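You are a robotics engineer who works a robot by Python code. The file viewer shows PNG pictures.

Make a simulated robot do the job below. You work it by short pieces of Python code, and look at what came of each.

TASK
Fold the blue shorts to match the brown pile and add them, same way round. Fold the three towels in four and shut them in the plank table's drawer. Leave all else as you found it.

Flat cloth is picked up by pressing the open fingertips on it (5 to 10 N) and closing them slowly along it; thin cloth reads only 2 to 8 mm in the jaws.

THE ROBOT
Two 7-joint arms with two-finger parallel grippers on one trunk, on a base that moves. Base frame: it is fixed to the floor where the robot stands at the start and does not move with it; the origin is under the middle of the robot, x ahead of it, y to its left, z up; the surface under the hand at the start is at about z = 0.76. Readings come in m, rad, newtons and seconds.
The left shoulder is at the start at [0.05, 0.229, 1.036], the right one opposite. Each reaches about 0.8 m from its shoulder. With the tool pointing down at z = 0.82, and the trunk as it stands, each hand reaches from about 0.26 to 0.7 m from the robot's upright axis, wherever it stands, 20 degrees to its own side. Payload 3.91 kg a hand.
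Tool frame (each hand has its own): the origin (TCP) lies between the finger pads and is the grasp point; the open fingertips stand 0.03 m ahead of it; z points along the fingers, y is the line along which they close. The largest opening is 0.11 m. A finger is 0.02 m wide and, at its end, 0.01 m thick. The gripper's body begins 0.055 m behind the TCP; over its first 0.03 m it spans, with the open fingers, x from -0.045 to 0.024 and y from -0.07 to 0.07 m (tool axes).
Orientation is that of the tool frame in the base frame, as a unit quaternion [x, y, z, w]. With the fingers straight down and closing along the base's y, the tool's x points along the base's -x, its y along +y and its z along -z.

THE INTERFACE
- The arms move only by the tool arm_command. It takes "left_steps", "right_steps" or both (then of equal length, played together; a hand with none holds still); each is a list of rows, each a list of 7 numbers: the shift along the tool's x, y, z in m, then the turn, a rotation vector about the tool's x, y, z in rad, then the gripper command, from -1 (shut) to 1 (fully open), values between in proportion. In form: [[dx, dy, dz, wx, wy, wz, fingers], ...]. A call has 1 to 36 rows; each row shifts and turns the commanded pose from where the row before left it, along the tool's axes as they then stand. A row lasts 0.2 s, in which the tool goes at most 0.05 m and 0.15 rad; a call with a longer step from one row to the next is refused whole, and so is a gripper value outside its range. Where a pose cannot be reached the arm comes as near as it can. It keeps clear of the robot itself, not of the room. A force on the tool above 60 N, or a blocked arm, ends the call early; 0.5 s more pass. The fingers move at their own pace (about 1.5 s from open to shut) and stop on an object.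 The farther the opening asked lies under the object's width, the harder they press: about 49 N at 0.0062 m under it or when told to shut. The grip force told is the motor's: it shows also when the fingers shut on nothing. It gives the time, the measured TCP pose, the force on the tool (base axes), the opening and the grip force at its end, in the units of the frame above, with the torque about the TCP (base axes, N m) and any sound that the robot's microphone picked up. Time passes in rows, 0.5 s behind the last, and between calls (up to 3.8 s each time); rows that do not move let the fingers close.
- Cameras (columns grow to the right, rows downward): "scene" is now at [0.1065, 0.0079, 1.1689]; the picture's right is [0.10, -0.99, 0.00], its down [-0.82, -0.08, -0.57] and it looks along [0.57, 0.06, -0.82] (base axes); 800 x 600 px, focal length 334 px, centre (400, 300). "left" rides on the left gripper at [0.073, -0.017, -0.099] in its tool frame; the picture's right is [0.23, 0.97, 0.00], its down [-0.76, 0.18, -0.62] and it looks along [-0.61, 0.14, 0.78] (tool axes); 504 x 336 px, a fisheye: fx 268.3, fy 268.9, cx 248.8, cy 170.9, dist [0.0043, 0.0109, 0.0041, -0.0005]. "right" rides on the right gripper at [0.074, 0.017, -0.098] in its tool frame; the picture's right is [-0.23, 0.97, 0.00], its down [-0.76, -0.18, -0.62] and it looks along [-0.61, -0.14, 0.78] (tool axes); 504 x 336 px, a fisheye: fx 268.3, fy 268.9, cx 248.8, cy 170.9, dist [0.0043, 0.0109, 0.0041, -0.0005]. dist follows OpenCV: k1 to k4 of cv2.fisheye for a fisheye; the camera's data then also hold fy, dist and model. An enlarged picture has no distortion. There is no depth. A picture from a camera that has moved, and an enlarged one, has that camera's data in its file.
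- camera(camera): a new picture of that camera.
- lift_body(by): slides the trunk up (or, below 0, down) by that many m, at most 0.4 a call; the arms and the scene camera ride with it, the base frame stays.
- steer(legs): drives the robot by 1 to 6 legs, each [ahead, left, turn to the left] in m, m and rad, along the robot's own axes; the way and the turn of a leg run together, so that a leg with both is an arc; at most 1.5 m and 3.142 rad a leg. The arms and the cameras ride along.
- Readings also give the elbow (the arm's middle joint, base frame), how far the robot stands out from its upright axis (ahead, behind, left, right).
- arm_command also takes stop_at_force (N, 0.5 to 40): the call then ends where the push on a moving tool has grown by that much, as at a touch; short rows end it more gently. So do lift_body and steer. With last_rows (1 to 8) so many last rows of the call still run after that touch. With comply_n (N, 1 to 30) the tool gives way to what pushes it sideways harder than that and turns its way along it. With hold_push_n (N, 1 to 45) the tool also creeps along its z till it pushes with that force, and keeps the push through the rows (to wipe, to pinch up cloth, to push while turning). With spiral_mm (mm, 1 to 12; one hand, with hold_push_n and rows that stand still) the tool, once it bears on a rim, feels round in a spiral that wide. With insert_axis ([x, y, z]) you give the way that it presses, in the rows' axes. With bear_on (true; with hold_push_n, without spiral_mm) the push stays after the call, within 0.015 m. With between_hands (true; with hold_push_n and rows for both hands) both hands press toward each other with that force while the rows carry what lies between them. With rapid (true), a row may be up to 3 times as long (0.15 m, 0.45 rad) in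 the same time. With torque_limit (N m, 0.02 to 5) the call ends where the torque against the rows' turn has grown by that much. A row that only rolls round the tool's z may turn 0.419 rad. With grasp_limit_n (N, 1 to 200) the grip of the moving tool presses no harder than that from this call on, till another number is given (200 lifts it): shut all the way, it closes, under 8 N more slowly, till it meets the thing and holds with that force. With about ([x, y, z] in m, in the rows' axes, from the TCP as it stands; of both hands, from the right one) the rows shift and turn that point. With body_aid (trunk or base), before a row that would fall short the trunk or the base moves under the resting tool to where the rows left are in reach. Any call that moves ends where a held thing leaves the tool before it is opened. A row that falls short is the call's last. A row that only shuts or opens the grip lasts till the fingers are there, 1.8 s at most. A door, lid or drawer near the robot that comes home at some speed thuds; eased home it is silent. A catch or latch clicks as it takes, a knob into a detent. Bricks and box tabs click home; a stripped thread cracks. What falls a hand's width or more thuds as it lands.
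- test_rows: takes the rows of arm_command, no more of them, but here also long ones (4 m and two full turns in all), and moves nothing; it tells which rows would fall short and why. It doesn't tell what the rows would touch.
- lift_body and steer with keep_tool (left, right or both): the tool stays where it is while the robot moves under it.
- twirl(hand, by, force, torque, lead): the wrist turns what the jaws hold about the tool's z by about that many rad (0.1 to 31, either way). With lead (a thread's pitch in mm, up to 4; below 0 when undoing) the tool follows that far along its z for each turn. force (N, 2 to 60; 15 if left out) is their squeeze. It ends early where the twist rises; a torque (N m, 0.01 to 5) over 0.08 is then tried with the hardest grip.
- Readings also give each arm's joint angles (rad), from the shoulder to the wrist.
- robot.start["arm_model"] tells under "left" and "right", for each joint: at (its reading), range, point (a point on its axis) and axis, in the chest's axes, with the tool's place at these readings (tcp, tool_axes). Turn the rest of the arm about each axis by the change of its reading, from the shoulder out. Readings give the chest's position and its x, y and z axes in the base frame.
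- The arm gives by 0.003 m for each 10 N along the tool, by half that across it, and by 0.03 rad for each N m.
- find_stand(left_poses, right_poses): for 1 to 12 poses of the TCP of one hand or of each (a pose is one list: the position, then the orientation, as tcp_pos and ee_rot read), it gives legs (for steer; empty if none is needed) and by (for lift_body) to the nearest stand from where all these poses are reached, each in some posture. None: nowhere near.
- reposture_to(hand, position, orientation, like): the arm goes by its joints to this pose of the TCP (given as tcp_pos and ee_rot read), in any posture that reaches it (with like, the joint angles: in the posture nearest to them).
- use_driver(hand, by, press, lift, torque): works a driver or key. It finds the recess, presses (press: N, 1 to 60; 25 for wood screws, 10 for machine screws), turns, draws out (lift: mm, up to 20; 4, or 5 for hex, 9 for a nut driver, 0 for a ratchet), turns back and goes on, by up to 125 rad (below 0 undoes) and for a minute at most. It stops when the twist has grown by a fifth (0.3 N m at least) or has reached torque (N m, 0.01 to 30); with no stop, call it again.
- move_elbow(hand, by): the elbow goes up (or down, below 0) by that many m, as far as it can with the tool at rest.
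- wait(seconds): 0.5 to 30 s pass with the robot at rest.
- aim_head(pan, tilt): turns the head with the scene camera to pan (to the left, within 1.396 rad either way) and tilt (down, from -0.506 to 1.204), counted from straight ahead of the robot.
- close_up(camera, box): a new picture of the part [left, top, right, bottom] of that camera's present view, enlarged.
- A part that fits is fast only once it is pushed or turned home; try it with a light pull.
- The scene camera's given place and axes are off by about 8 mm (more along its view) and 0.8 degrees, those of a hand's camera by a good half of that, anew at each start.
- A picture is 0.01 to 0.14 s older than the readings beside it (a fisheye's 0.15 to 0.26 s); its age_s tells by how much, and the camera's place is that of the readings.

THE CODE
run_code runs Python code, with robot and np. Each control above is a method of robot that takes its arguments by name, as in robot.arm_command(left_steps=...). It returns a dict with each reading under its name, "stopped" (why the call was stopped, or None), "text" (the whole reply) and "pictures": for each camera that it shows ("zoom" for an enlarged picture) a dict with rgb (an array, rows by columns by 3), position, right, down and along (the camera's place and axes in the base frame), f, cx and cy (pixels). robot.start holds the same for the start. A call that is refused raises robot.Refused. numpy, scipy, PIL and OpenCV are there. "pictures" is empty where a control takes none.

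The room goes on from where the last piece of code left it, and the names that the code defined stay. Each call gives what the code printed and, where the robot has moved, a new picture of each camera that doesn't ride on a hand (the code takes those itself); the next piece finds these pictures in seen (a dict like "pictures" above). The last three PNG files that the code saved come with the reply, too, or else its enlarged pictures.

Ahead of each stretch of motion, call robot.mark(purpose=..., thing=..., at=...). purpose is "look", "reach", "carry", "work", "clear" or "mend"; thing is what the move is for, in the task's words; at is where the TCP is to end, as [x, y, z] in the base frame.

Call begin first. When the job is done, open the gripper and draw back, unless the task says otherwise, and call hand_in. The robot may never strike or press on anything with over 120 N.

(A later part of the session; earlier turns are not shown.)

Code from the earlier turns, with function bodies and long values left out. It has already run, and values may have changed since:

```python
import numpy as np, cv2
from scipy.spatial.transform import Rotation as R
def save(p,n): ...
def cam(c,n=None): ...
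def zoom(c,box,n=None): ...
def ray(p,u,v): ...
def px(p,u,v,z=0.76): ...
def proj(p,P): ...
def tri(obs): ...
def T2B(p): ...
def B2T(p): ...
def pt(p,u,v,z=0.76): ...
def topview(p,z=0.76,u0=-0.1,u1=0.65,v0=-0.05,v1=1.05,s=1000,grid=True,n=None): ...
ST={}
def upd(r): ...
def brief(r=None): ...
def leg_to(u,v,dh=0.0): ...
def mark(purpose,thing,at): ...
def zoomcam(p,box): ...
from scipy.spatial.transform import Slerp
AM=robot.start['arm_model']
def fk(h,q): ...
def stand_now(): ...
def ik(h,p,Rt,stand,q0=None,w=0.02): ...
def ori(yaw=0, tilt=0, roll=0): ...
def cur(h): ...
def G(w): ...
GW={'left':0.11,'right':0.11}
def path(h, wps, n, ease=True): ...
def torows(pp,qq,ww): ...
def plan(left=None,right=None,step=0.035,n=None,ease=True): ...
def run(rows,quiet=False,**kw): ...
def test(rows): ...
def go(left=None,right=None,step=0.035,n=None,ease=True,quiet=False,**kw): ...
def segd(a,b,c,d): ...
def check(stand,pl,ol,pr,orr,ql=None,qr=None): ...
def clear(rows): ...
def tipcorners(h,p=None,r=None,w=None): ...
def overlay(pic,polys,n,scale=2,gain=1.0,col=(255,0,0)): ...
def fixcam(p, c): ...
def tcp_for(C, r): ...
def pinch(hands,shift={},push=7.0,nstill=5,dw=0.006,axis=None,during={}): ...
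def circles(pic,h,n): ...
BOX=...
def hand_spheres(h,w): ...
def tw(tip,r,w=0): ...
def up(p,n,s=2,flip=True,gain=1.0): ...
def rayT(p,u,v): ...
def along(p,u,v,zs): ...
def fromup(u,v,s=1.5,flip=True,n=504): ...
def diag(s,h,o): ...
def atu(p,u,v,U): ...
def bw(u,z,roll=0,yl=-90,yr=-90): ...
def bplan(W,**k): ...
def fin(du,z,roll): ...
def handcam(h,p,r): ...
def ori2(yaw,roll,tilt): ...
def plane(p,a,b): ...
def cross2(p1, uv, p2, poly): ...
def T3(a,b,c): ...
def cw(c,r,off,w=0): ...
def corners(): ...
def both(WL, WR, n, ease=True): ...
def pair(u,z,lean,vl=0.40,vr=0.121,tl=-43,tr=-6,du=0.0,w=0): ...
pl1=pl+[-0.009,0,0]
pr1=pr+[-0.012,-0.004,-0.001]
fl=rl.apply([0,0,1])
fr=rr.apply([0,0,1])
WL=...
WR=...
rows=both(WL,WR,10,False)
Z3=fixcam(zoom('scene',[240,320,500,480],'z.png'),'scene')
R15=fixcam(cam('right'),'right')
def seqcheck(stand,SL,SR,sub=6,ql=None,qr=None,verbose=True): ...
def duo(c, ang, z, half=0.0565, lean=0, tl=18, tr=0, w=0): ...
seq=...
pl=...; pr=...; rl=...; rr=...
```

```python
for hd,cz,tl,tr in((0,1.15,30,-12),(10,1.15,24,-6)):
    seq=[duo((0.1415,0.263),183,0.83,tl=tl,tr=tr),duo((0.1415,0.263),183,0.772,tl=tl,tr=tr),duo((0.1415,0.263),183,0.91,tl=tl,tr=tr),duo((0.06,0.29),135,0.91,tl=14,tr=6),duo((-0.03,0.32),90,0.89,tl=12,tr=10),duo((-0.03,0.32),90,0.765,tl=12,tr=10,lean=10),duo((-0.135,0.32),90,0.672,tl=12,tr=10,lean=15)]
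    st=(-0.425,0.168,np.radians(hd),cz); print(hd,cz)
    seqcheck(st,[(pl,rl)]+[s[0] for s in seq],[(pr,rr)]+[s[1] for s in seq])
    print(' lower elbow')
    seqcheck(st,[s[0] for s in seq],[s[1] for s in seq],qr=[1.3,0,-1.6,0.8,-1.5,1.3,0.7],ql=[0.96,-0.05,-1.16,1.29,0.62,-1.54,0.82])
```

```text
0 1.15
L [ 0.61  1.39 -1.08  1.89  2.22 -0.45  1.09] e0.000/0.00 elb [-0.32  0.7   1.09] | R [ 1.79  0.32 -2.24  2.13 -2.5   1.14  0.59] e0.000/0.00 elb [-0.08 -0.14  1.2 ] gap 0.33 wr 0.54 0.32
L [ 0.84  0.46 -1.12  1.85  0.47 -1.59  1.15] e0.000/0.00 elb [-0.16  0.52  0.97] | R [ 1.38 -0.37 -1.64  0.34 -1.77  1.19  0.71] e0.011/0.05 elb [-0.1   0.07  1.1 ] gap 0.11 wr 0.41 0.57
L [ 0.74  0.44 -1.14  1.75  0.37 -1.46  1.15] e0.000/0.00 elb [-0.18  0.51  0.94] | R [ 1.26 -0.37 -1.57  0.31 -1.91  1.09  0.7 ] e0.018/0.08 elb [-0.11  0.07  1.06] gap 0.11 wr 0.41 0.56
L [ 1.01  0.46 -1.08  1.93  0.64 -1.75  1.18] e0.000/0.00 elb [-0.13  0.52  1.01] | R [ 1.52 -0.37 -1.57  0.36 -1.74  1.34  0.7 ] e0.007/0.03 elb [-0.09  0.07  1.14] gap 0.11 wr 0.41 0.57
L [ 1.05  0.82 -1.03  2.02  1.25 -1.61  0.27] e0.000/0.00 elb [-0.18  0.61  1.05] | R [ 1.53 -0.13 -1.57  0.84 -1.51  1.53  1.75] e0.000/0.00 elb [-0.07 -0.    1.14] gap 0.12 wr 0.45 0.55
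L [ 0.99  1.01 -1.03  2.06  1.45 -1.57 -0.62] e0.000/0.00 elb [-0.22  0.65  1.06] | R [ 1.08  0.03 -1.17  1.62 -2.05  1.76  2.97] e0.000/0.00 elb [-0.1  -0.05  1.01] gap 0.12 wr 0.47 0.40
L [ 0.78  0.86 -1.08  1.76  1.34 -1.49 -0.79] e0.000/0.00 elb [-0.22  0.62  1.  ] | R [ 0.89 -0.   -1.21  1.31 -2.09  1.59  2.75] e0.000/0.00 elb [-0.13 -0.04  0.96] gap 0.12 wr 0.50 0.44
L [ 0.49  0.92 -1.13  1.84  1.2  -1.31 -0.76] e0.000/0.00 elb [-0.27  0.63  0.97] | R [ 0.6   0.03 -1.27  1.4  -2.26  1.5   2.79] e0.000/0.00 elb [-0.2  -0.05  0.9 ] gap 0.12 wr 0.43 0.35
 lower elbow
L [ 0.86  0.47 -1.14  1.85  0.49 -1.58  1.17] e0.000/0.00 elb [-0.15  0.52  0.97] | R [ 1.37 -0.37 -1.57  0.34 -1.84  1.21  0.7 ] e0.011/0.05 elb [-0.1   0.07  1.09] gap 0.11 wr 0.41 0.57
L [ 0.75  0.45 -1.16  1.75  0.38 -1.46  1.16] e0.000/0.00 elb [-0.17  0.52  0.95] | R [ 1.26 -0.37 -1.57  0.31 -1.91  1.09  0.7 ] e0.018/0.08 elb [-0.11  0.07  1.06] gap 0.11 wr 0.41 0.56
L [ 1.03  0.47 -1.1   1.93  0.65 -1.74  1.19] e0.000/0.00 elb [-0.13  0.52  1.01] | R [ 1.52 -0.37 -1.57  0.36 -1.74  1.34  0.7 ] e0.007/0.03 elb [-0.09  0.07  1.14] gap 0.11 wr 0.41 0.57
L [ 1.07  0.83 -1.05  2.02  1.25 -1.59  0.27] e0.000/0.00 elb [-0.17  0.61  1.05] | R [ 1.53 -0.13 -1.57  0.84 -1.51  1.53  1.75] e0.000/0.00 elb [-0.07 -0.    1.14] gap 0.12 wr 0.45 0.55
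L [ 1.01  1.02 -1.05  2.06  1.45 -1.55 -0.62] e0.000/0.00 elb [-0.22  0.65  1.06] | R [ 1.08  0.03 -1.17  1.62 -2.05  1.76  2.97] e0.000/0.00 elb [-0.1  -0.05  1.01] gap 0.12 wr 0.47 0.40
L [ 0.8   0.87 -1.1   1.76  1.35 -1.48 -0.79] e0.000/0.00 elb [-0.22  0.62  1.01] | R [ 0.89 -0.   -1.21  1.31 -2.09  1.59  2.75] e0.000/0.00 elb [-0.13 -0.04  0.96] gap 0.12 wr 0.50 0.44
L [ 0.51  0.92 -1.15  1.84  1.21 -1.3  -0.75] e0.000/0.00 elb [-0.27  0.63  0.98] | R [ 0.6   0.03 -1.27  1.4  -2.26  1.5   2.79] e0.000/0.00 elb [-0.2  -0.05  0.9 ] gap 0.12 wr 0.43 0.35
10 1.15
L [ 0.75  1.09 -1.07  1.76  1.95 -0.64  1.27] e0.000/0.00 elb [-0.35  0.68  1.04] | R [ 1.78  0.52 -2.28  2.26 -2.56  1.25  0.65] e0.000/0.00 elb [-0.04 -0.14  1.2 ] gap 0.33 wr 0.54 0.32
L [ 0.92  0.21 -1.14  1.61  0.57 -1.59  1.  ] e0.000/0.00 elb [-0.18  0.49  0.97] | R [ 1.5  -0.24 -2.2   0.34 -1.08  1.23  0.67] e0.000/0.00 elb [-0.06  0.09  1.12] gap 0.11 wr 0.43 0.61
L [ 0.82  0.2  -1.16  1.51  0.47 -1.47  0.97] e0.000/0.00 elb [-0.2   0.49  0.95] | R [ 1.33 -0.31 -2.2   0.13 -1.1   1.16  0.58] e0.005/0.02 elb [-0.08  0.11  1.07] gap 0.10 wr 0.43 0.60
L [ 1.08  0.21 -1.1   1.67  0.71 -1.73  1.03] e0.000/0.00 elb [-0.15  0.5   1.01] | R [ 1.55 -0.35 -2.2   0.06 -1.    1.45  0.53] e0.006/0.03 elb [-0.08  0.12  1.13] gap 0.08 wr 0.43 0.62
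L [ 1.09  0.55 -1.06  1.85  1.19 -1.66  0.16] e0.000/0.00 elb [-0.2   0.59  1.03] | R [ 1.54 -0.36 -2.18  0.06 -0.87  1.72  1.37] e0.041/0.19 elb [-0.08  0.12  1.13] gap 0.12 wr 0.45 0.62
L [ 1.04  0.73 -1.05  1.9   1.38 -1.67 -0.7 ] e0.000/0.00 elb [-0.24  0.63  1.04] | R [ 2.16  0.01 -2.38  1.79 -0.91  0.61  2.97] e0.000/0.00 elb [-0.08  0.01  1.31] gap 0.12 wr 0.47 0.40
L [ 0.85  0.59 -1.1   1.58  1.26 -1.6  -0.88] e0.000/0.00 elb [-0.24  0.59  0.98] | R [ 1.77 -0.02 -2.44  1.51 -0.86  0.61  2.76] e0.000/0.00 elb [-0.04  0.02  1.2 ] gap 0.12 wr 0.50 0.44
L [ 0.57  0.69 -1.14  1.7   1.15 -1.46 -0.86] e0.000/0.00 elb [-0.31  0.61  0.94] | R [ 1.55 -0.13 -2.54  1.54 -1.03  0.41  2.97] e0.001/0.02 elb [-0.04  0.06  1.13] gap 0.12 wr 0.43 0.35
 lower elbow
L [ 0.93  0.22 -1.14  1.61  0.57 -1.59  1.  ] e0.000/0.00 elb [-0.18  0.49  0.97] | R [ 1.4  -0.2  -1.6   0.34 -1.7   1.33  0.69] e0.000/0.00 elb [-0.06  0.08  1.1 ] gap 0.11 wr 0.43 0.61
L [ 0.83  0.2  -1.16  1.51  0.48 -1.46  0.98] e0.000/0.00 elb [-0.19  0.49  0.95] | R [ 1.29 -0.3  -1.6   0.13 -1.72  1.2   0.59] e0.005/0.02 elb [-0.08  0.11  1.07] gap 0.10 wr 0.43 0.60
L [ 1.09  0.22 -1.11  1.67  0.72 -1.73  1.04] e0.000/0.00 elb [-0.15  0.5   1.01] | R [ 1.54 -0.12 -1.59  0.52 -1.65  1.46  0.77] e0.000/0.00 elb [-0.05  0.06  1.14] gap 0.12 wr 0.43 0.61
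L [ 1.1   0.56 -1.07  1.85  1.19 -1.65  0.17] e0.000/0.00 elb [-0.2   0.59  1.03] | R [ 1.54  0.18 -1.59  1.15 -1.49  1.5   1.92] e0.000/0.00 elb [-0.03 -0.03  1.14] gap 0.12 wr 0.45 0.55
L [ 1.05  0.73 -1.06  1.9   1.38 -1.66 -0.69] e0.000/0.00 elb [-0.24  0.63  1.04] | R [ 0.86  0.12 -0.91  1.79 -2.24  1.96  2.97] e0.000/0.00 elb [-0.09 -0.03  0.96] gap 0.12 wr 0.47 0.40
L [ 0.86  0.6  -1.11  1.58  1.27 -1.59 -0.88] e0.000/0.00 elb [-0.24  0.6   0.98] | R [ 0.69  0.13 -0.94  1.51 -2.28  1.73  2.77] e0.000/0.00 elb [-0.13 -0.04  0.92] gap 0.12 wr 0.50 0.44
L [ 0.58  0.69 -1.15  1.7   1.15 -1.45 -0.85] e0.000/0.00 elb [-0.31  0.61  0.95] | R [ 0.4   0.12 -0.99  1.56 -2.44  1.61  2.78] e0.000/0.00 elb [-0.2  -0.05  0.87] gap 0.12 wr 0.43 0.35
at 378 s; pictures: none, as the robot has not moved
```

```python
for hd,cz,tl,tr,vc,tre,q0 in((16,1.17,20,-2,0.27,18,[1.4,0,-1.7,0.6,-1.6,1.3,0.7]),(16,1.17,20,-2,0.27,0,[1.4,0,-1.7,0.6,-1.6,1.3,0.7]),(16,1.17,20,-2,0.27,18,[1.4,0,-2.2,0.6,-1.1,1.3,0.7])):
    tle=24-tre
    seq=[duo((0.1415,0.263),183,0.772,tl=tl,tr=tr),duo((0.1415,0.263),183,0.91,tl=tl,tr=tr),duo((0.06,0.27),135,0.91,tl=14,tr=6),duo((-0.03,vc),93,0.89,tl=tle,tr=tre),duo((-0.03,vc),93,0.765,tl=tle,tr=tre,lean=10),duo((-0.135,vc),93,0.672,tl=tle,tr=tre,lean=15)]
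    st=(-0.425,0.168,np.radians(hd),cz); print(hd,cz,vc,tre)
    seqcheck(st,[s[0] for s in seq],[s[1] for s in seq],qr=q0,ql=[0.96,-0.05,-1.16,1.29,0.62,-1.54,0.82])
```

```text
16 1.17 0.27 18
L [ 0.85  0.04 -1.17  1.3   0.51 -1.42  0.86] e0.000/0.00 elb [-0.21  0.46  0.97] | R [ 1.27 -0.19 -1.7   0.13 -1.56  1.23  0.57] e0.002/0.01 elb [-0.06  0.11  1.08] gap 0.10 wr 0.44 0.62
L [ 1.08  0.06 -1.13  1.49  0.73 -1.69  0.93] e0.000/0.00 elb [-0.17  0.48  1.03] | R [ 1.54  0.06 -1.69  0.66 -1.52  1.45  0.83] e0.000/0.00 elb [-0.02  0.05  1.16] gap 0.12 wr 0.44 0.62
L [ 1.07  0.35 -1.09  1.72  1.1  -1.65  0.11] e0.000/0.00 elb [-0.21  0.56  1.04] | R [ 1.56  0.41 -1.69  1.36 -1.46  1.41  2.  ] e0.000/0.00 elb [-0.   -0.06  1.16] gap 0.12 wr 0.45 0.54
L [ 1.02  0.39 -1.1   1.79  1.17 -1.8  -0.58] e0.000/0.00 elb [-0.22  0.57  1.02] | R [ 0.8   0.57 -0.92  2.05 -2.03  1.66  2.97] e0.000/0.00 elb [-0.08 -0.13  0.99] gap 0.13 wr 0.43 0.40
L [ 0.85  0.29 -1.14  1.44  1.06 -1.68 -0.79] e0.000/0.00 elb [-0.24  0.53  0.98] | R [ 0.62  0.52 -0.96  1.73 -2.07  1.47  2.74] e0.000/0.00 elb [-0.11 -0.13  0.95] gap 0.13 wr 0.47 0.44
L [ 0.58  0.39 -1.18  1.57  0.94 -1.58 -0.77] e0.000/0.00 elb [-0.31  0.55  0.93] | R [ 0.34  0.47 -1.02  1.74 -2.25  1.33  2.75] e0.000/0.00 elb [-0.18 -0.13  0.91] gap 0.13 wr 0.39 0.35
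16 1.17 0.27 0
L [ 0.85  0.04 -1.17  1.3   0.51 -1.42  0.86] e0.000/0.00 elb [-0.21  0.46  0.97] | R [ 1.27 -0.19 -1.7   0.13 -1.56  1.23  0.57] e0.002/0.01 elb [-0.06  0.11  1.08] gap 0.10 wr 0.44 0.62
L [ 1.08  0.06 -1.13  1.49  0.73 -1.69  0.93] e0.000/0.00 elb [-0.17  0.48  1.03] | R [ 1.54  0.06 -1.69  0.66 -1.52  1.45  0.83] e0.000/0.00 elb [-0.02  0.05  1.16] gap 0.12 wr 0.44 0.62
L [ 1.07  0.35 -1.09  1.72  1.1  -1.65  0.11] e0.000/0.00 elb [-0.21  0.56  1.04] | R [ 1.56  0.41 -1.69  1.36 -1.46  1.41  2.  ] e0.000/0.00 elb [-0.   -0.06  1.16] gap 0.12 wr 0.45 0.54
L [ 0.99  0.56 -1.09  1.8   1.4  -1.49 -0.71] e0.000/0.00 elb [-0.26  0.61  1.03] | R [ 0.88  0.37 -0.98  1.9  -2.12  1.98  2.97] e0.006/0.04 elb [-0.06 -0.07  0.99] gap 0.13 wr 0.46 0.41
L [ 0.82  0.43 -1.12  1.45  1.34 -1.44 -0.93] e0.000/0.00 elb [-0.26  0.57  0.98] | R [ 0.7   0.32 -1.01  1.6  -2.22  1.8   2.79] e0.000/0.00 elb [-0.1  -0.06  0.95] gap 0.13 wr 0.49 0.44
L [ 0.56  0.54 -1.16  1.55  1.24 -1.32 -0.94] e0.000/0.00 elb [-0.33  0.58  0.94] | R [ 0.42  0.29 -1.06  1.61 -2.39  1.67  2.83] e0.000/0.00 elb [-0.17 -0.07  0.9 ] gap 0.13 wr 0.42 0.35
16 1.17 0.27 18
L [ 0.85  0.04 -1.17  1.3   0.51 -1.42  0.86] e0.000/0.00 elb [-0.21  0.46  0.97] | R [ 1.31 -0.2  -2.2   0.13 -1.05  1.2   0.56] e0.002/0.01 elb [-0.06  0.11  1.08] gap 0.10 wr 0.44 0.62
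L [ 1.08  0.06 -1.13  1.49  0.73 -1.69  0.93] e0.000/0.00 elb [-0.17  0.48  1.03] | R [ 1.69  0.   -2.18  0.66 -1.02  1.29  0.78] e0.000/0.00 elb [-0.02  0.06  1.2 ] gap 0.12 wr 0.44 0.62
L [ 1.07  0.35 -1.09  1.72  1.1  -1.65  0.11] e0.000/0.00 elb [-0.21  0.56  1.04] | R [ 1.86  0.3  -2.19  1.36 -1.04  1.11  1.89] e0.000/0.00 elb [-0.01 -0.03  1.25] gap 0.12 wr 0.45 0.54
L [ 1.02  0.39 -1.1   1.79  1.17 -1.8  -0.58] e0.000/0.00 elb [-0.22  0.57  1.02] | R [ 2.16  0.34 -2.54  2.04 -1.14  0.41  2.97] e0.001/0.02 elb [-0.04 -0.06  1.32] gap 0.13 wr 0.43 0.41
L [ 0.85  0.29 -1.14  1.44  1.06 -1.68 -0.79] e0.000/0.00 elb [-0.24  0.53  0.98] | R [ 1.76  0.31 -2.54  1.73 -1.    0.38  2.69] e0.000/0.00 elb [-0.01 -0.04  1.21] gap 0.13 wr 0.47 0.44
L [ 0.58  0.39 -1.18  1.57  0.94 -1.58 -0.77] e0.000/0.00 elb [-0.31  0.55  0.93] | R [ 1.45  0.23 -2.54  1.7  -1.33  0.26  2.97] e0.004/0.04 elb [-0.01 -0.01  1.12] gap 0.13 wr 0.39 0.36
at 378 s; pictures: none, as the robot has not moved
```

```python
def duo(c,ang,z,half=0.06,lean=0,tl=32,tr=0,w=0):
    d=np.array([np.cos(np.radians(ang)),np.sin(np.radians(ang)),0]); c=np.array([c[0],c[1],z])
    return tw(c+half*d,ori2(ang-180,lean,tl),w), tw(c-half*d,ori2(ang-180,lean,tr),w)
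def handgap(a,b):
    ca,ra=hand_spheres('left',a[2]); cb,rb=hand_spheres('right',b[2])
    A=a[1].apply(ca)+a[0]; B=b[1].apply(cb)+b[0]
    D=np.linalg.norm(A[:,None]-B[None],axis=2)-ra[:,None]-rb[None]; i,j=np.unravel_index(D.argmin(),D.shape); return round(D.min(),3),i,j
for hd,cz,tl,tr in((22,1.17,30,0),(22,1.22,30,0)):
    vc=0.31
    seq=[duo((0.1415,0.263),183,0.83,tl=tl,tr=tr),duo((0.1415,0.263),183,0.772,tl=tl,tr=tr),duo((0.1415,0.263),183,0.91,tl=tl,tr=tr),duo((0.06,0.28),135,0.91,tl=22,tr=-10),duo((-0.03,vc),90,0.89,tl=15,tr=-18),duo((-0.03,vc),90,0.765,tl=15,tr=-18,lean=10),duo((-0.135,vc),90,0.672,tl=15,tr=-18,lean=15)]
    print([handgap(*s) for s in seq]); print(seq[-1][0][1].apply([0,0,1]),seq[-1][1][1].apply([0,0,1]))
    st=(-0.425,0.168,np.radians(hd),cz); print(hd,cz)
    seqcheck(st,[(pl,rl)]+[s[0] for s in seq],[(pr,rr)]+[s[1] for s in seq])
```

```text
[(np.float64(0.035), np.int64(23), np.int64(2)), (np.float64(0.035), np.int64(23), np.int64(2)), (np.float64(0.035), np.int64(23), np.int64(2)), (np.float64(0.05), np.int64(23), np.int64(2)), (np.float64(0.055), np.int64(24), np.int64(2)), (np.float64(0.055), np.int64(24), np.int64(2)), (np.float64(0.055), np.int64(24), np.int64(2))]
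[-0.25   -0.2588 -0.933 ] [-0.2462  0.309  -0.9187]
22 1.17
L [ 0.84  0.73 -1.09  1.53  1.84 -0.8   1.23] e0.000/0.00 elb [-0.36  0.65  1.01] | R [ 1.69  0.78 -2.34  2.39 -2.72  1.38  0.72] e0.000/0.00 elb [-0.   -0.13  1.18] gap 0.33 wr 0.54 0.32
L [ 0.85 -0.02 -1.18  1.45  0.38 -1.45  0.88] e0.000/0.00 elb [-0.24  0.47  0.97] | R [ 1.58  0.12 -2.26  0.7  -1.01  1.16 -2.35] e0.000/0.00 elb [0.   0.07 1.16] gap 0.14 wr 0.41 0.63
L [ 0.76 -0.03 -1.2   1.33  0.3  -1.31  0.86] e0.000/0.00 elb [-0.25  0.46  0.95] | R [ 1.42  0.05 -2.26  0.5  -1.    1.12 -2.44] e0.000/0.00 elb [-0.01  0.09  1.11] gap 0.14 wr 0.41 0.63
L [ 1.   -0.02 -1.15  1.55  0.51 -1.61  0.91] e0.000/0.00 elb [-0.21  0.48  1.01] | R [ 1.75  0.17 -2.25  0.82 -0.97  1.25 -2.32] e0.000/0.00 elb [0.   0.06 1.21] gap 0.14 wr 0.41 0.63
L [ 1.04  0.33 -1.1   1.72  1.09 -1.51  0.02] e0.000/0.00 elb [-0.25  0.58  1.03] | R [ 1.9   0.45 -2.25  1.44 -0.97  1.05 -1.27] e0.000/0.00 elb [ 0.01 -0.03  1.25] gap 0.14 wr 0.44 0.56
L [ 1.04  0.42 -1.09  1.66  1.3  -1.67 -0.85] e0.000/0.00 elb [-0.27  0.6   1.03] | R [ 1.95  0.56 -2.26  2.08 -1.6   0.7   0.27] e0.000/0.00 elb [ 0.   -0.07  1.26] gap 0.14 wr 0.47 0.40
L [ 0.89  0.28 -1.12  1.29  1.2  -1.61 -1.06] e0.000/0.00 elb [-0.27  0.55  0.99] | R [ 1.61  0.49 -2.31  1.78 -1.46  0.54 -0.02] e0.000/0.00 elb [ 0.02 -0.04  1.17] gap 0.14 wr 0.50 0.43
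L [ 0.62  0.41 -1.16  1.45  1.1  -1.51 -1.04] e0.000/0.00 elb [-0.34  0.56  0.94] | R [ 1.33  0.37 -2.34  1.76 -1.92  0.42  0.41] e0.000/0.00 elb [ 0.01 -0.01  1.09] gap 0.14 wr 0.43 0.34
[(np.float64(0.035), np.int64(23), np.int64(2)), (np.float64(0.035), np.int64(23), np.int64(2)), (np.float64(0.035), np.int64(23), np.int64(2)), (np.float64(0.05), np.int64(23), np.int64(2)), (np.float64(0.055), np.int64(24), np.int64(2)), (np.float64(0.055), np.int64(24), np.int64(2)), (np.float64(0.055), np.int64(24), np.int64(2))]
[-0.25   -0.2588 -0.933 ] [-0.2462  0.309  -0.9187]
22 1.22
L [ 0.77  0.68 -1.11  1.41  1.88 -0.77  1.08] e0.000/0.00 elb [-0.36  0.63  1.04] | R [ 1.61  0.68 -2.44  2.28 -2.83  1.34  0.85] e0.000/0.00 elb [ 0.01 -0.1   1.21] gap 0.33 wr 0.54 0.32
L [ 0.77 -0.03 -1.19  1.35  0.3  -1.33  0.86] e0.000/0.00 elb [-0.25  0.46  1.  ] | R [ 1.47  0.05 -2.35  0.54 -0.91  1.1  -2.44] e0.000/0.00 elb [-0.01  0.09  1.17] gap 0.14 wr 0.41 0.63
L [ 0.7  -0.06 -1.21  1.2   0.24 -1.17  0.85] e0.000/0.00 elb [-0.26  0.44  0.99] | R [ 1.23 -0.09 -2.35  0.13 -0.86  1.13 -2.61] e0.004/0.02 elb [-0.04  0.12  1.1 ] gap 0.14 wr 0.41 0.63
L [ 0.89 -0.02 -1.16  1.49  0.42 -1.52  0.88] e0.000/0.00 elb [-0.23  0.47  1.03] | R [ 1.44 -0.12 -2.34  0.06 -0.82  1.47 -2.64] e0.016/0.07 elb [-0.03  0.14  1.17] gap 0.12 wr 0.41 0.66
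L [ 0.94  0.33 -1.11  1.68  1.   -1.43 -0.03] e0.000/0.00 elb [-0.27  0.57  1.05] | R [ 1.4  -0.1  -2.31  0.06 -0.68  1.7  -1.85] e0.063/0.29 elb [-0.03  0.13  1.15] gap 0.14 wr 0.44 0.66
L [ 0.95  0.41 -1.1   1.61  1.22 -1.6  -0.92] e0.000/0.00 elb [-0.28  0.59  1.06] | R [ 1.28 -0.23 -2.22  0.06 -0.72  1.71 -1.  ] e0.137/0.64 elb [-0.06  0.16  1.12] gap 0.13 wr 0.47 0.62
L [ 0.83  0.23 -1.14  1.16  1.14 -1.52 -1.15] e0.000/0.00 elb [-0.27  0.54  1.02] | R [ 1.03 -0.14 -2.13  0.06 -0.69  1.44 -1.16] e0.092/0.44 elb [-0.08  0.13  1.05] gap 0.14 wr 0.50 0.58
L [ 0.58  0.34 -1.16  1.26  1.05 -1.41 -1.15] e0.000/0.00 elb [-0.34  0.54  0.98] | R [ 0.77 -0.2  -2.07  0.06 -0.76  1.23 -1.19] e0.090/0.41 elb [-0.13  0.12  1.  ] gap 0.14 wr 0.43 0.47
at 378 s; pictures: none, as the robot has not moved
```

```python
mark('reach','green towel',[0.2015,0.266,0.80])
r=robot.steer(legs=[[0,0,float(np.radians(26))]],keep_tool='both'); upd(r); print(r['stopped']); brief(); print(ST['right_joint angles'],ST['left_joint angles'])
```

```text
None
t 381.3 stopped None base [-0.4252  0.169 ] 0.283 chest z 1.274 out [0.54, 0.3, 0.5, 0.41]
  left [0.0152 0.446  0.8736] z [ 0.47 -0.68 -0.55] y [-0.76 -0.01 -0.64] w 0.04 g 0.0 F [0.5 0.5 0.1] elb [-0.33  0.65  1.11]
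  right [0.0098 0.1195 0.8819] z [ 0.64  0.1  -0.76] y [0.76 0.   0.65] w 0.0398 g 0.1 F [ 1.1 -0.6  0.2] elb [-0.   -0.06  1.26]
[1.562, 0.408, -2.562, 2.066, -2.864, 1.218, 1.005] [0.796, 0.777, -1.344, 1.347, 2.241, -0.574, 0.789]
at 381 s; pictures: scene
```

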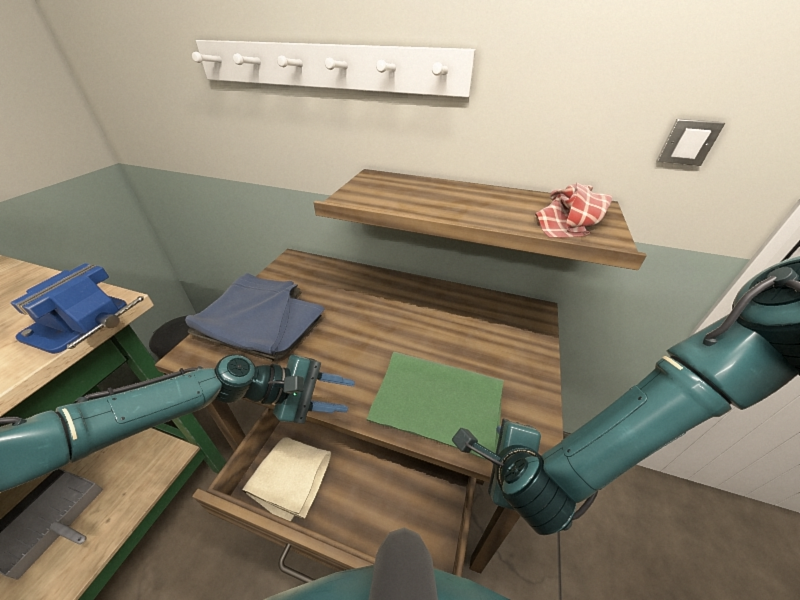

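```python
pl,rl=cur('left'); pr,rr=cur('right'); s0=stand_now(); print(s0)
for cz,tl,tr in((1.12,33,3),(1.15,33,3)):
    vc=0.31
    seq=[duo((0.140,0.263),182,0.83,0.058,tl=tl,tr=tr),duo((0.140,0.263),182,0.772,0.058,tl=tl,tr=tr),duo((0.13,0.263),182,0.91,0.058,tl=tl,tr=tr),duo((0.06,0.28),135,0.91,0.058,tl=22,tr=-10),duo((-0.03,vc),90,0.89,0.058,tl=15,tr=-18),duo((-0.03,vc),90,0.765,0.058,tl=15,tr=-18,lean=10),duo((-0.135,vc),90,0.672,0.058,tl=15,tr=-18,lean=15)]
    print([handgap(*s)[0] for s in seq])
    st=(s0[0],s0[1],s0[2],cz)
    seqcheck(st,[(pl,rl)]+[s[0] for s in seq],[(pr,rr)]+[s[1] for s in seq])
hov=duo((0.125,0.263),182,0.945,0.06,tl=33,tr=3,w=0.065)
rows=plan(left=[hov[0]],right=[hov[1]]); clear(rows); test(rows)
```

```text
(np.float64(-0.4259216708690905), np.float64(0.17003699680975956), np.float64(0.28347030579293064), np.float64(1.274))
[np.float64(0.028), np.float64(0.028), np.float64(0.028), np.float64(0.047), np.float64(0.051), np.float64(0.051), np.float64(0.051)]
L [ 1.03  0.97 -1.3   1.71  1.99 -0.66  1.31] e0.000/0.00 elb [-0.35  0.69  1.03] | R [ 2.03  0.55 -2.46  2.39 -2.5   1.21  0.81] e0.000/0.00 elb [-0.03 -0.11  1.23] gap 0.33 wr 0.54 0.32
L [ 1.08  0.18 -1.35  1.65  0.58 -1.47  1.12] e0.000/0.00 elb [-0.19  0.51  0.98] | R [ 1.7  -0.03 -2.39  0.69 -0.85  1.16 -2.37] e0.000/0.00 elb [-0.02  0.07  1.15] gap 0.13 wr 0.40 0.62
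L [ 0.97  0.17 -1.38  1.57  0.47 -1.36  1.11] e0.000/0.00 elb [-0.2   0.51  0.95] | R [ 1.55 -0.07 -2.4   0.56 -0.87  1.12 -2.41] e0.000/0.00 elb [-0.03  0.08  1.1 ] gap 0.13 wr 0.40 0.62
L [ 1.25  0.19 -1.31  1.75  0.75 -1.6   1.16] e0.000/0.00 elb [-0.17  0.52  1.03] | R [ 1.89  0.01 -2.38  0.82 -0.8   1.24 -2.33] e0.000/0.00 elb [-0.03  0.06  1.2 ] gap 0.13 wr 0.39 0.61
L [ 1.31  0.52 -1.27  1.83  1.32 -1.41  0.19] e0.000/0.00 elb [-0.22  0.61  1.05] | R [ 2.05  0.23 -2.38  1.32 -0.68  1.08 -1.44] e0.000/0.00 elb [-0.03 -0.01  1.25] gap 0.13 wr 0.44 0.56
L [ 1.29  0.61 -1.27  1.79  1.55 -1.56 -0.72] e0.000/0.00 elb [-0.24  0.63  1.05] | R [ 2.21  0.33 -2.38  2.02 -1.13  0.55 -0.03] e0.000/0.00 elb [-0.05 -0.05  1.29] gap 0.13 wr 0.47 0.40
L [ 1.07  0.49 -1.31  1.51  1.45 -1.52 -0.88] e0.000/0.00 elb [-0.24  0.6   0.99] | R [ 1.84  0.29 -2.44  1.78 -1.05  0.47 -0.26] e0.000/0.00 elb [-0.01 -0.03  1.19] gap 0.13 wr 0.50 0.43
L [ 0.81  0.62 -1.36  1.68  1.31 -1.41 -0.83] e0.000/0.00 elb [-0.3   0.62  0.94] | R [ 1.58  0.18 -2.47  1.83 -1.65  0.32  0.34] e0.000/0.00 elb [-0.01  0.01  1.11] gap 0.13 wr 0.43 0.35
[np.float64(0.028), np.float64(0.028), np.float64(0.028), np.float64(0.047), np.float64(0.051), np.float64(0.051), np.float64(0.051)]
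L [ 0.98  0.94 -1.31  1.66  2.02 -0.63  1.23] e0.000/0.00 elb [-0.35  0.68  1.04] | R [ 1.92  0.53 -2.48  2.35 -2.6   1.23  0.85] e0.000/0.00 elb [-0.02 -0.1   1.23] gap 0.33 wr 0.54 0.32
L [ 1.02  0.17 -1.36  1.61  0.52 -1.42  1.11] e0.000/0.00 elb [-0.2   0.51  0.99] | R [ 1.63 -0.05 -2.41  0.63 -0.85  1.13 -2.38] e0.000/0.00 elb [-0.02  0.08  1.15] gap 0.13 wr 0.40 0.62
L [ 0.91  0.16 -1.38  1.51  0.41 -1.3   1.1 ] e0.000/0.00 elb [-0.21  0.5   0.96] | R [ 1.46 -0.11 -2.41  0.42 -0.86  1.11 -2.46] e0.000/0.00 elb [-0.04  0.09  1.1 ] gap 0.13 wr 0.40 0.62
L [ 1.18  0.19 -1.32  1.74  0.67 -1.57  1.15] e0.000/0.00 elb [-0.18  0.52  1.04] | R [ 1.84  0.   -2.39  0.82 -0.81  1.19 -2.33] e0.000/0.00 elb [-0.03  0.06  1.22] gap 0.13 wr 0.39 0.61
L [ 1.24  0.52 -1.28  1.82  1.25 -1.37  0.17] e0.000/0.00 elb [-0.23  0.61  1.06] | R [ 2.    0.22 -2.4   1.32 -0.7   1.03 -1.44] e0.000/0.00 elb [-0.03 -0.01  1.26] gap 0.13 wr 0.44 0.56
L [ 1.23  0.61 -1.28  1.78  1.49 -1.52 -0.74] e0.000/0.00 elb [-0.25  0.63  1.07] | R [ 2.14  0.31 -2.4   2.   -1.25  0.51  0.05] e0.000/0.00 elb [-0.04 -0.04  1.3 ] gap 0.13 wr 0.47 0.40
L [ 1.02  0.47 -1.32  1.45  1.41 -1.48 -0.92] e0.000/0.00 elb [-0.24  0.59  1.01] | R [ 1.76  0.27 -2.45  1.72 -1.09  0.44 -0.26] e0.000/0.00 elb [-0.01 -0.02  1.19] gap 0.13 wr 0.50 0.43
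L [ 0.77  0.59 -1.36  1.6   1.27 -1.36 -0.88] e0.000/0.00 elb [-0.3   0.61  0.96] | R [ 1.49  0.17 -2.49  1.75 -1.67  0.3   0.32] e0.000/0.00 elb [-0.01  0.01  1.11] gap 0.13 wr 0.43 0.35
left {'table': (0.107, 0)} lowest tip 0.835
right {'shelf': (0.084, 15), 'table': (0.142, 0), 'lip': (0.084, 15)} lowest tip 0.843
test 16 rows: every row is in reach
at 381 s; pictures: scene
```

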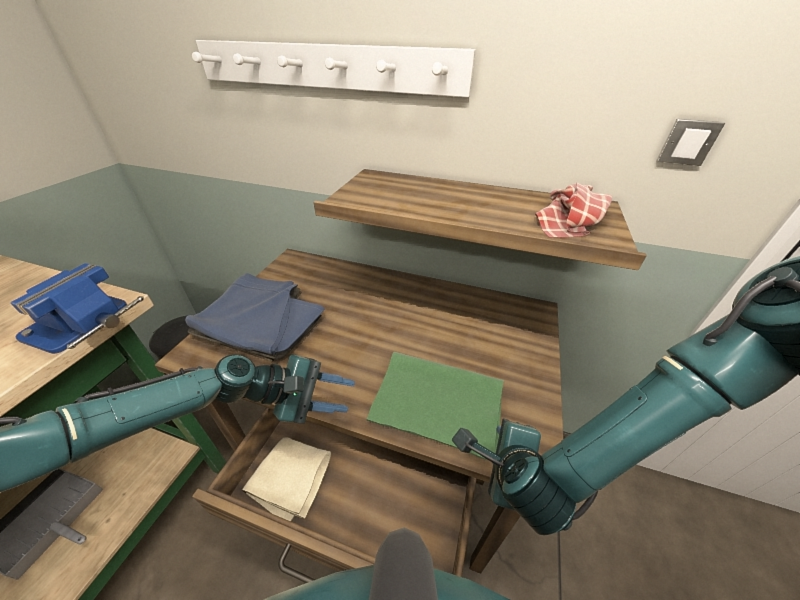

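```python
def gaps(rows):
    P={h:cur(h) for h in('left','right')}; W=dict(GW); out=[]
    n=len(next(iter(rows.values())))
    for i in range(n):
        for k,v in rows.items():
            h=k[:-6]; p,r=P[h]; P[h]=(p+r.apply(v[i][:3]),r*R.from_rotvec(v[i][3:6])); W[h]=(v[i][6]+1)*0.055
        out.append(float(handgap((*P['left'],W['left']),(*P['right'],W['right']))[0]))
    print('hand gaps',out); return min(out)
hov=duo((0.125,0.263),182,0.945,0.064,tl=33,tr=3,w=0.065)
midL=tw((0.025,0.38,0.905),Slerp([0,1],R.concatenate([rl,hov[0][1]]))(0.45),0.05)
midR=tw((0.135,0.19,0.91),Slerp([0,1],R.concatenate([rr,hov[1][1]]))(0.55),0.05)
rows=both([midL,hov[0]],[midR,hov[1]],18); clear(rows); g=gaps(rows); t=test(rows)
if g>0.025 and 'every row' in t:
    r=run(rows)
    r=robot.lift_body(by=-0.125); upd(r); print(r['stopped']); brief()
    S=fixcam(cam('scene'),'scene'); Z4=fixcam(zoom('scene',[330,180,600,420],'z.png'),'scene')
    L14=fixcam(cam('left'),'left'); R14=fixcam(cam('right'),'right'); up(L14,'l.png',1.5,True); up(R14,'r.png',1.5,True)
```

```text
spacing [0.337 0.332 0.325 0.317 0.308 0.297 0.285 0.273 0.26  0.247 0.234 0.22
 0.204 0.19  0.177 0.167 0.16  0.156 0.155]
max step 0.018126038476904135 0.12494834360239286
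left {'table': (0.108, 0)} lowest tip 0.836
right {'shelf': (0.08, 17), 'table': (0.141, 0), 'lip': (0.08, 17)} lowest tip 0.843
hand gaps [0.225, 0.217, 0.207, 0.197, 0.186, 0.175, 0.16, 0.142, 0.125, 0.109, 0.094, 0.073, 0.052, 0.041, 0.038, 0.033, 0.039, 0.039]
test 18 rows: every row is in reach
  >> ["left joints allow a turn about the tool's z of: [5.061, -2.443]", "right joints allow a turn about the tool's z of: [5.411, -0.698]"]
t 385.6 stopped None base [-0.4252  0.169 ] 0.283 chest z 1.2734 out [0.66, 0.3, 0.32, 0.3]
  left [0.0446 0.2604 0.9705] z [ 0.55  0.02 -0.84] y [-0.04  1.    0.  ] w 0.066 g 0.1 F [0.4 0.8 0. ] elb [-0.16  0.52  1.23]
  right [0.1876 0.2645 0.9743] z [ 0.05  0.   -1.  ] y [-0.04  1.    0.  ] w 0.0657 g 0.1 F [ 0.1 -0.4 -0.4] elb [-0.02  0.05  1.25]
None
t 387.8 stopped None base [-0.4253  0.169 ] 0.283 chest z 1.1502 out [0.66, 0.3, 0.32, 0.3]
  left [0.0446 0.2602 0.846 ] z [ 0.55  0.02 -0.84] y [-0.04  1.   -0.  ] w 0.066 g 0.1 F [ 0.4  0.7 -0.2] elb [-0.16  0.52  1.11]
  right [0.1878 0.2655 0.8504] z [ 0.05  0.   -1.  ] y [-0.04  1.    0.  ] w 0.0657 g 0.1 F [ 0.6 -0.2 -0.7] elb [-0.02  0.05  1.13]
at 388 s; pictures: scene, z.png, l.png, r.png
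```

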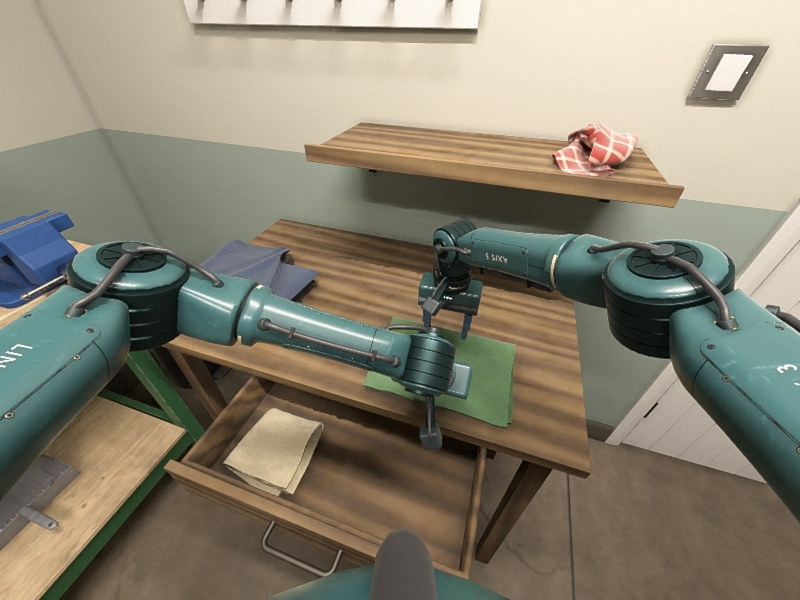

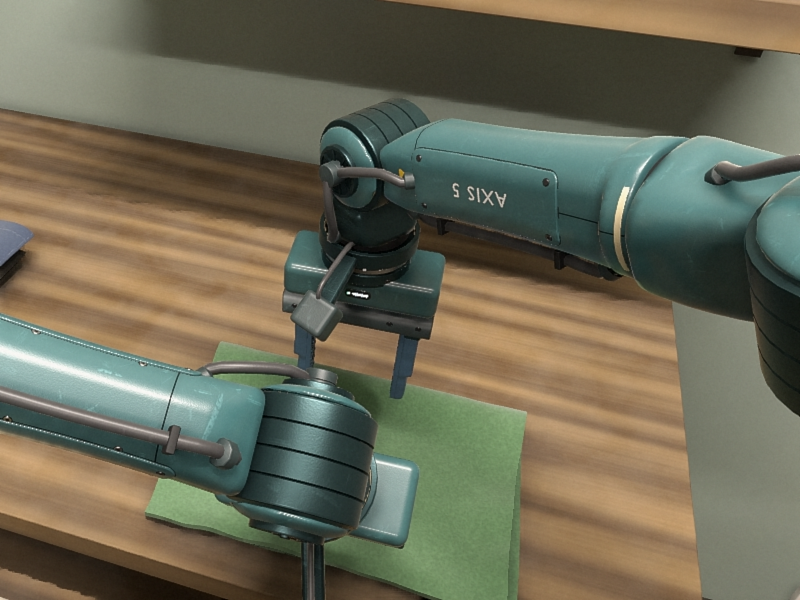

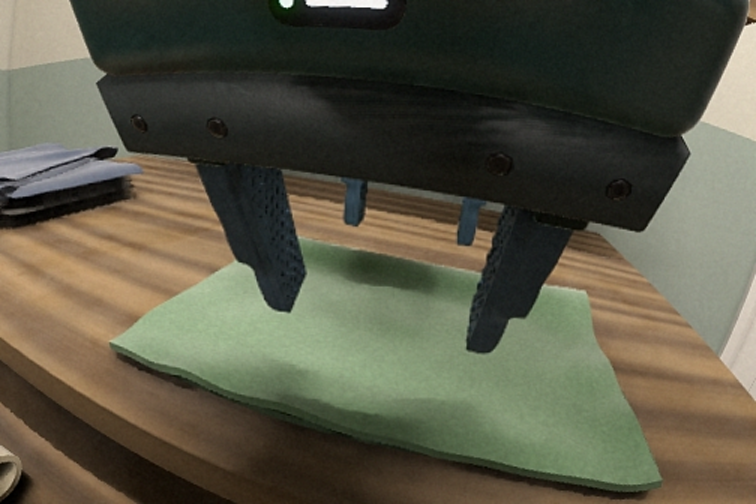

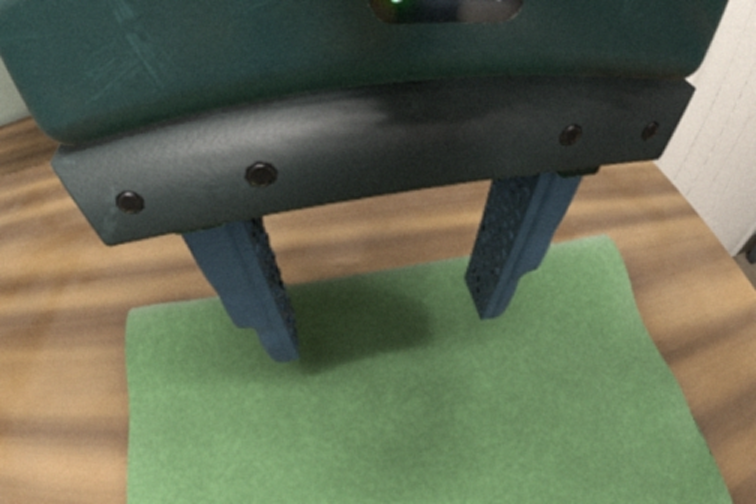

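```python
def fu(u,v): return ((756-u)/1.5,(504-v)/1.5)
print('L',[pt(L14,*fu(*uv),0.772) for uv in[(110,344),(661,485),(586,291)]])
print('R',[pt(R14,*fu(*uv),0.772) for uv in[(128,311),(610,237),(128,500),(730,500)]])
print('Z',[pt(Z4,*uv,0.772) for uv in[(220,343),(526,412),(146,514),(513,598)]])
```

```text
L [array([0.0425, 0.3931, 0.772 ]), array([0.0413, 0.129 , 0.772 ]), array([0.264 , 0.1137, 0.772 ])]
R [array([0.2473, 0.4094, 0.772 ]), array([0.2455, 0.1027, 0.772 ]), array([0.1383, 0.3932, 0.772 ]), array([0.0713, 0.1212, 0.772 ])]
Z [array([0.2372, 0.408 , 0.772 ]), array([0.241 , 0.1277, 0.772 ]), array([0.0364, 0.3964, 0.772 ]), array([0.0553, 0.1242, 0.772 ])]
at 388 s; pictures: none, as the robot has not moved
```

```python
a,b=duo((0.140,0.2625),181.5,0.774,0.060,tl=33,tr=3,w=0.065)
a=(a[0]+[0,0,0.004],a[1],a[2])
rows=both([a],[b],4); clear(rows); g=gaps(rows); t=test(rows)
if 'every row' in t:
    mark('reach','green towel',b[0])
    r=run(rows)
    r=pinch(['left','right'],push=8,nstill=4,dw=0.007)
    L14=fixcam(cam('left'),'left'); R14=fixcam(cam('right'),'right'); up(L14,'l.png',1.5,True); up(R14,'r.png',1.5,True)
```

```text
spacing [0.155 0.154 0.151 0.149 0.147]
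max step 0.013928120696574495 0.0035906625093954825
left {'table': (0.071, 3), 'drawerfront': (0.144, 3), 'dright': (0.137, 3)} lowest tip 0.773
right {'shelf': (0.084, 0), 'table': (0.087, 3), 'lip': (0.084, 0)} lowest tip 0.773
hand gaps [0.037, 0.034, 0.032, 0.03]
test 4 rows: every row is in reach
  >> ["left joints allow a turn about the tool's z of: [5.061, -2.443]", "right joints allow a turn about the tool's z of: [5.411, -0.524]"]
t 389.1 stopped None base [-0.4253  0.169 ] 0.283 chest z 1.1484 out [0.67, 0.3, 0.31, 0.3]
  left [0.0628 0.261  0.8029] z [ 0.55  0.01 -0.84] y [-0.02  1.    0.  ] w 0.066 g 0.1 F [ 0.   0.2 -0.1] elb [-0.16  0.51  1.09]
  right [0.1981 0.264  0.8034] z [ 0.05  0.   -1.  ] y [-0.03  1.    0.  ] w 0.0646 g 0.0 F [ 0.2 -0.2  0.6] elb [-0.03  0.08  1.09]
  >> ["left joints allow a turn about the tool's z of: [4.887, -2.443]", "right joints allow a turn about the tool's z of: [5.411, -0.524]"]
t 394.6 stopped None base [-0.4252  0.169 ] 0.283 chest z 1.1486 out [0.66, 0.3, 0.31, 0.3]
  left [0.067  0.2597 0.7984] z [ 0.55  0.01 -0.83] y [-0.02  1.   -0.  ] w 0.0095 g 48.7 F [ 2.1  0.8 10.2] elb [-0.16  0.5   1.08]
  right [0.1965 0.2631 0.8001] z [ 0.06 -0.   -1.  ] y [-0.03  1.   -0.  ] w 0.0089 g 40.4 F [ 1.  -2.4  6.2] elb [-0.03  0.08  1.08]
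at 395 s; pictures: scene, l.png, r.png
```

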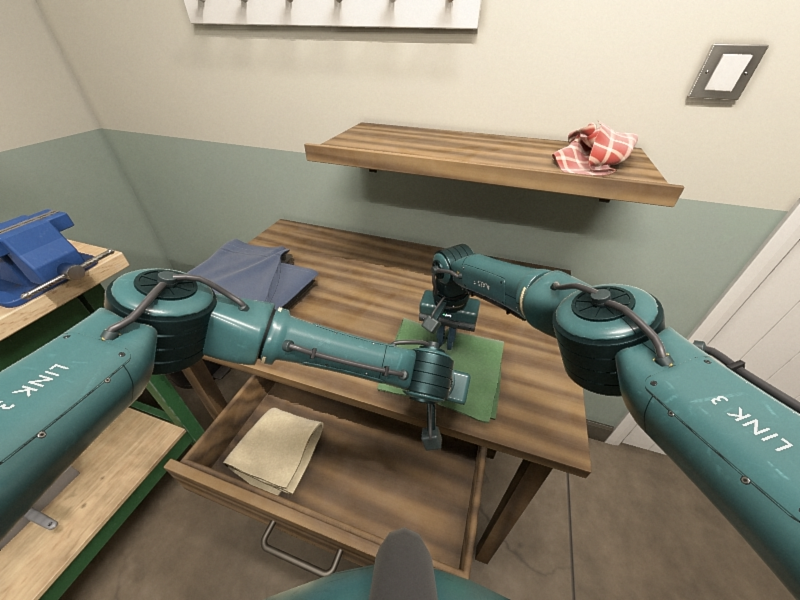

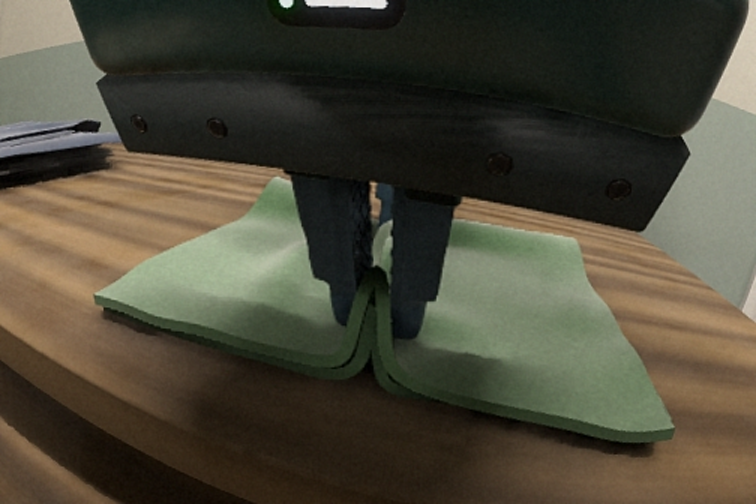

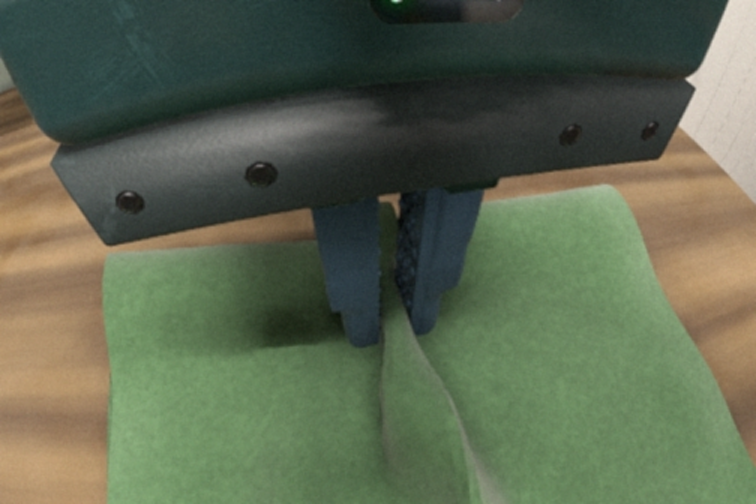

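```python
pl,rl=cur('left'); pr,rr=cur('right')
tipl=pl+rl.apply([0,0,0.03]); tipr=pr+rr.apply([0,0,0.03]); print(tipl,tipr,np.linalg.norm(tipl-tipr))
HALF=np.linalg.norm((tipl-tipr)[:2])/2; DZ=tipl[2]-tipr[2]
def duo2(c,ang,z,lean=0,tl=33,tr=3,w=0):
    a,b=duo(c,ang,z,HALF,lean,tl,tr,w); return (a[0]+[0,0,DZ],a[1],a[2]),b
W=[duo2((0.140,0.2615),181.5,0.835),duo2((0.132,0.262),181.5,0.905)]
rows=both([w[0] for w in W],[w[1] for w in W],9); clear(rows); g=gaps(rows); t=test(rows)
if 'every row' in t:
    mark('work','green towel',W[-1][1][0])
    r=run(rows)
    Z4=fixcam(zoom('scene',[330,240,570,440],'z.png'),'scene')
    L14=fixcam(cam('left'),'left'); R14=fixcam(cam('right'),'right'); up(L14,'l.png',1.5,True); up(R14,'r.png',1.5,True)
```

```text
[0.0836 0.26   0.7734] [0.1982 0.263  0.7701] 0.11467096037271841
spacing [0.142 0.142 0.142 0.142 0.142 0.141 0.141 0.141 0.141 0.142]
max step 0.01832590876773506 0.0032375380977519752
left {'table': (0.076, 0), 'drawerfront': (0.148, 0), 'dright': (0.14, 0)} lowest tip 0.778
right {'shelf': (0.07, 4), 'table': (0.093, 0), 'lip': (0.07, 4)} lowest tip 0.779
hand gaps [0.026, 0.026, 0.026, 0.026, 0.026, 0.026, 0.026, 0.026, 0.026]
test 9 rows: every row is in reach
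  >> ["left joints allow a turn about the tool's z of: [4.712, -2.618]", "right joints allow a turn about the tool's z of: [5.411, -0.698]"]
t 396.8 stopped None base [-0.4253  0.169 ] 0.283 chest z 1.1494 out [0.66, 0.3, 0.32, 0.31]
  left [0.059  0.2611 0.928 ] z [ 0.53  0.01 -0.85] y [-0.02  1.    0.  ] w 0.0083 g 45.3 F [ 1.1  0.7 -0.9] elb [-0.16  0.53  1.16]
  right [0.1879 0.2636 0.9313] z [ 0.05  0.   -1.  ] y [-0.03  1.    0.  ] w 0.0085 g 38.3 F [-0.4 -0.3 -0.8] elb [-0.01  0.04  1.17]
at 399 s; pictures: scene, z.png, l.png, r.png
```

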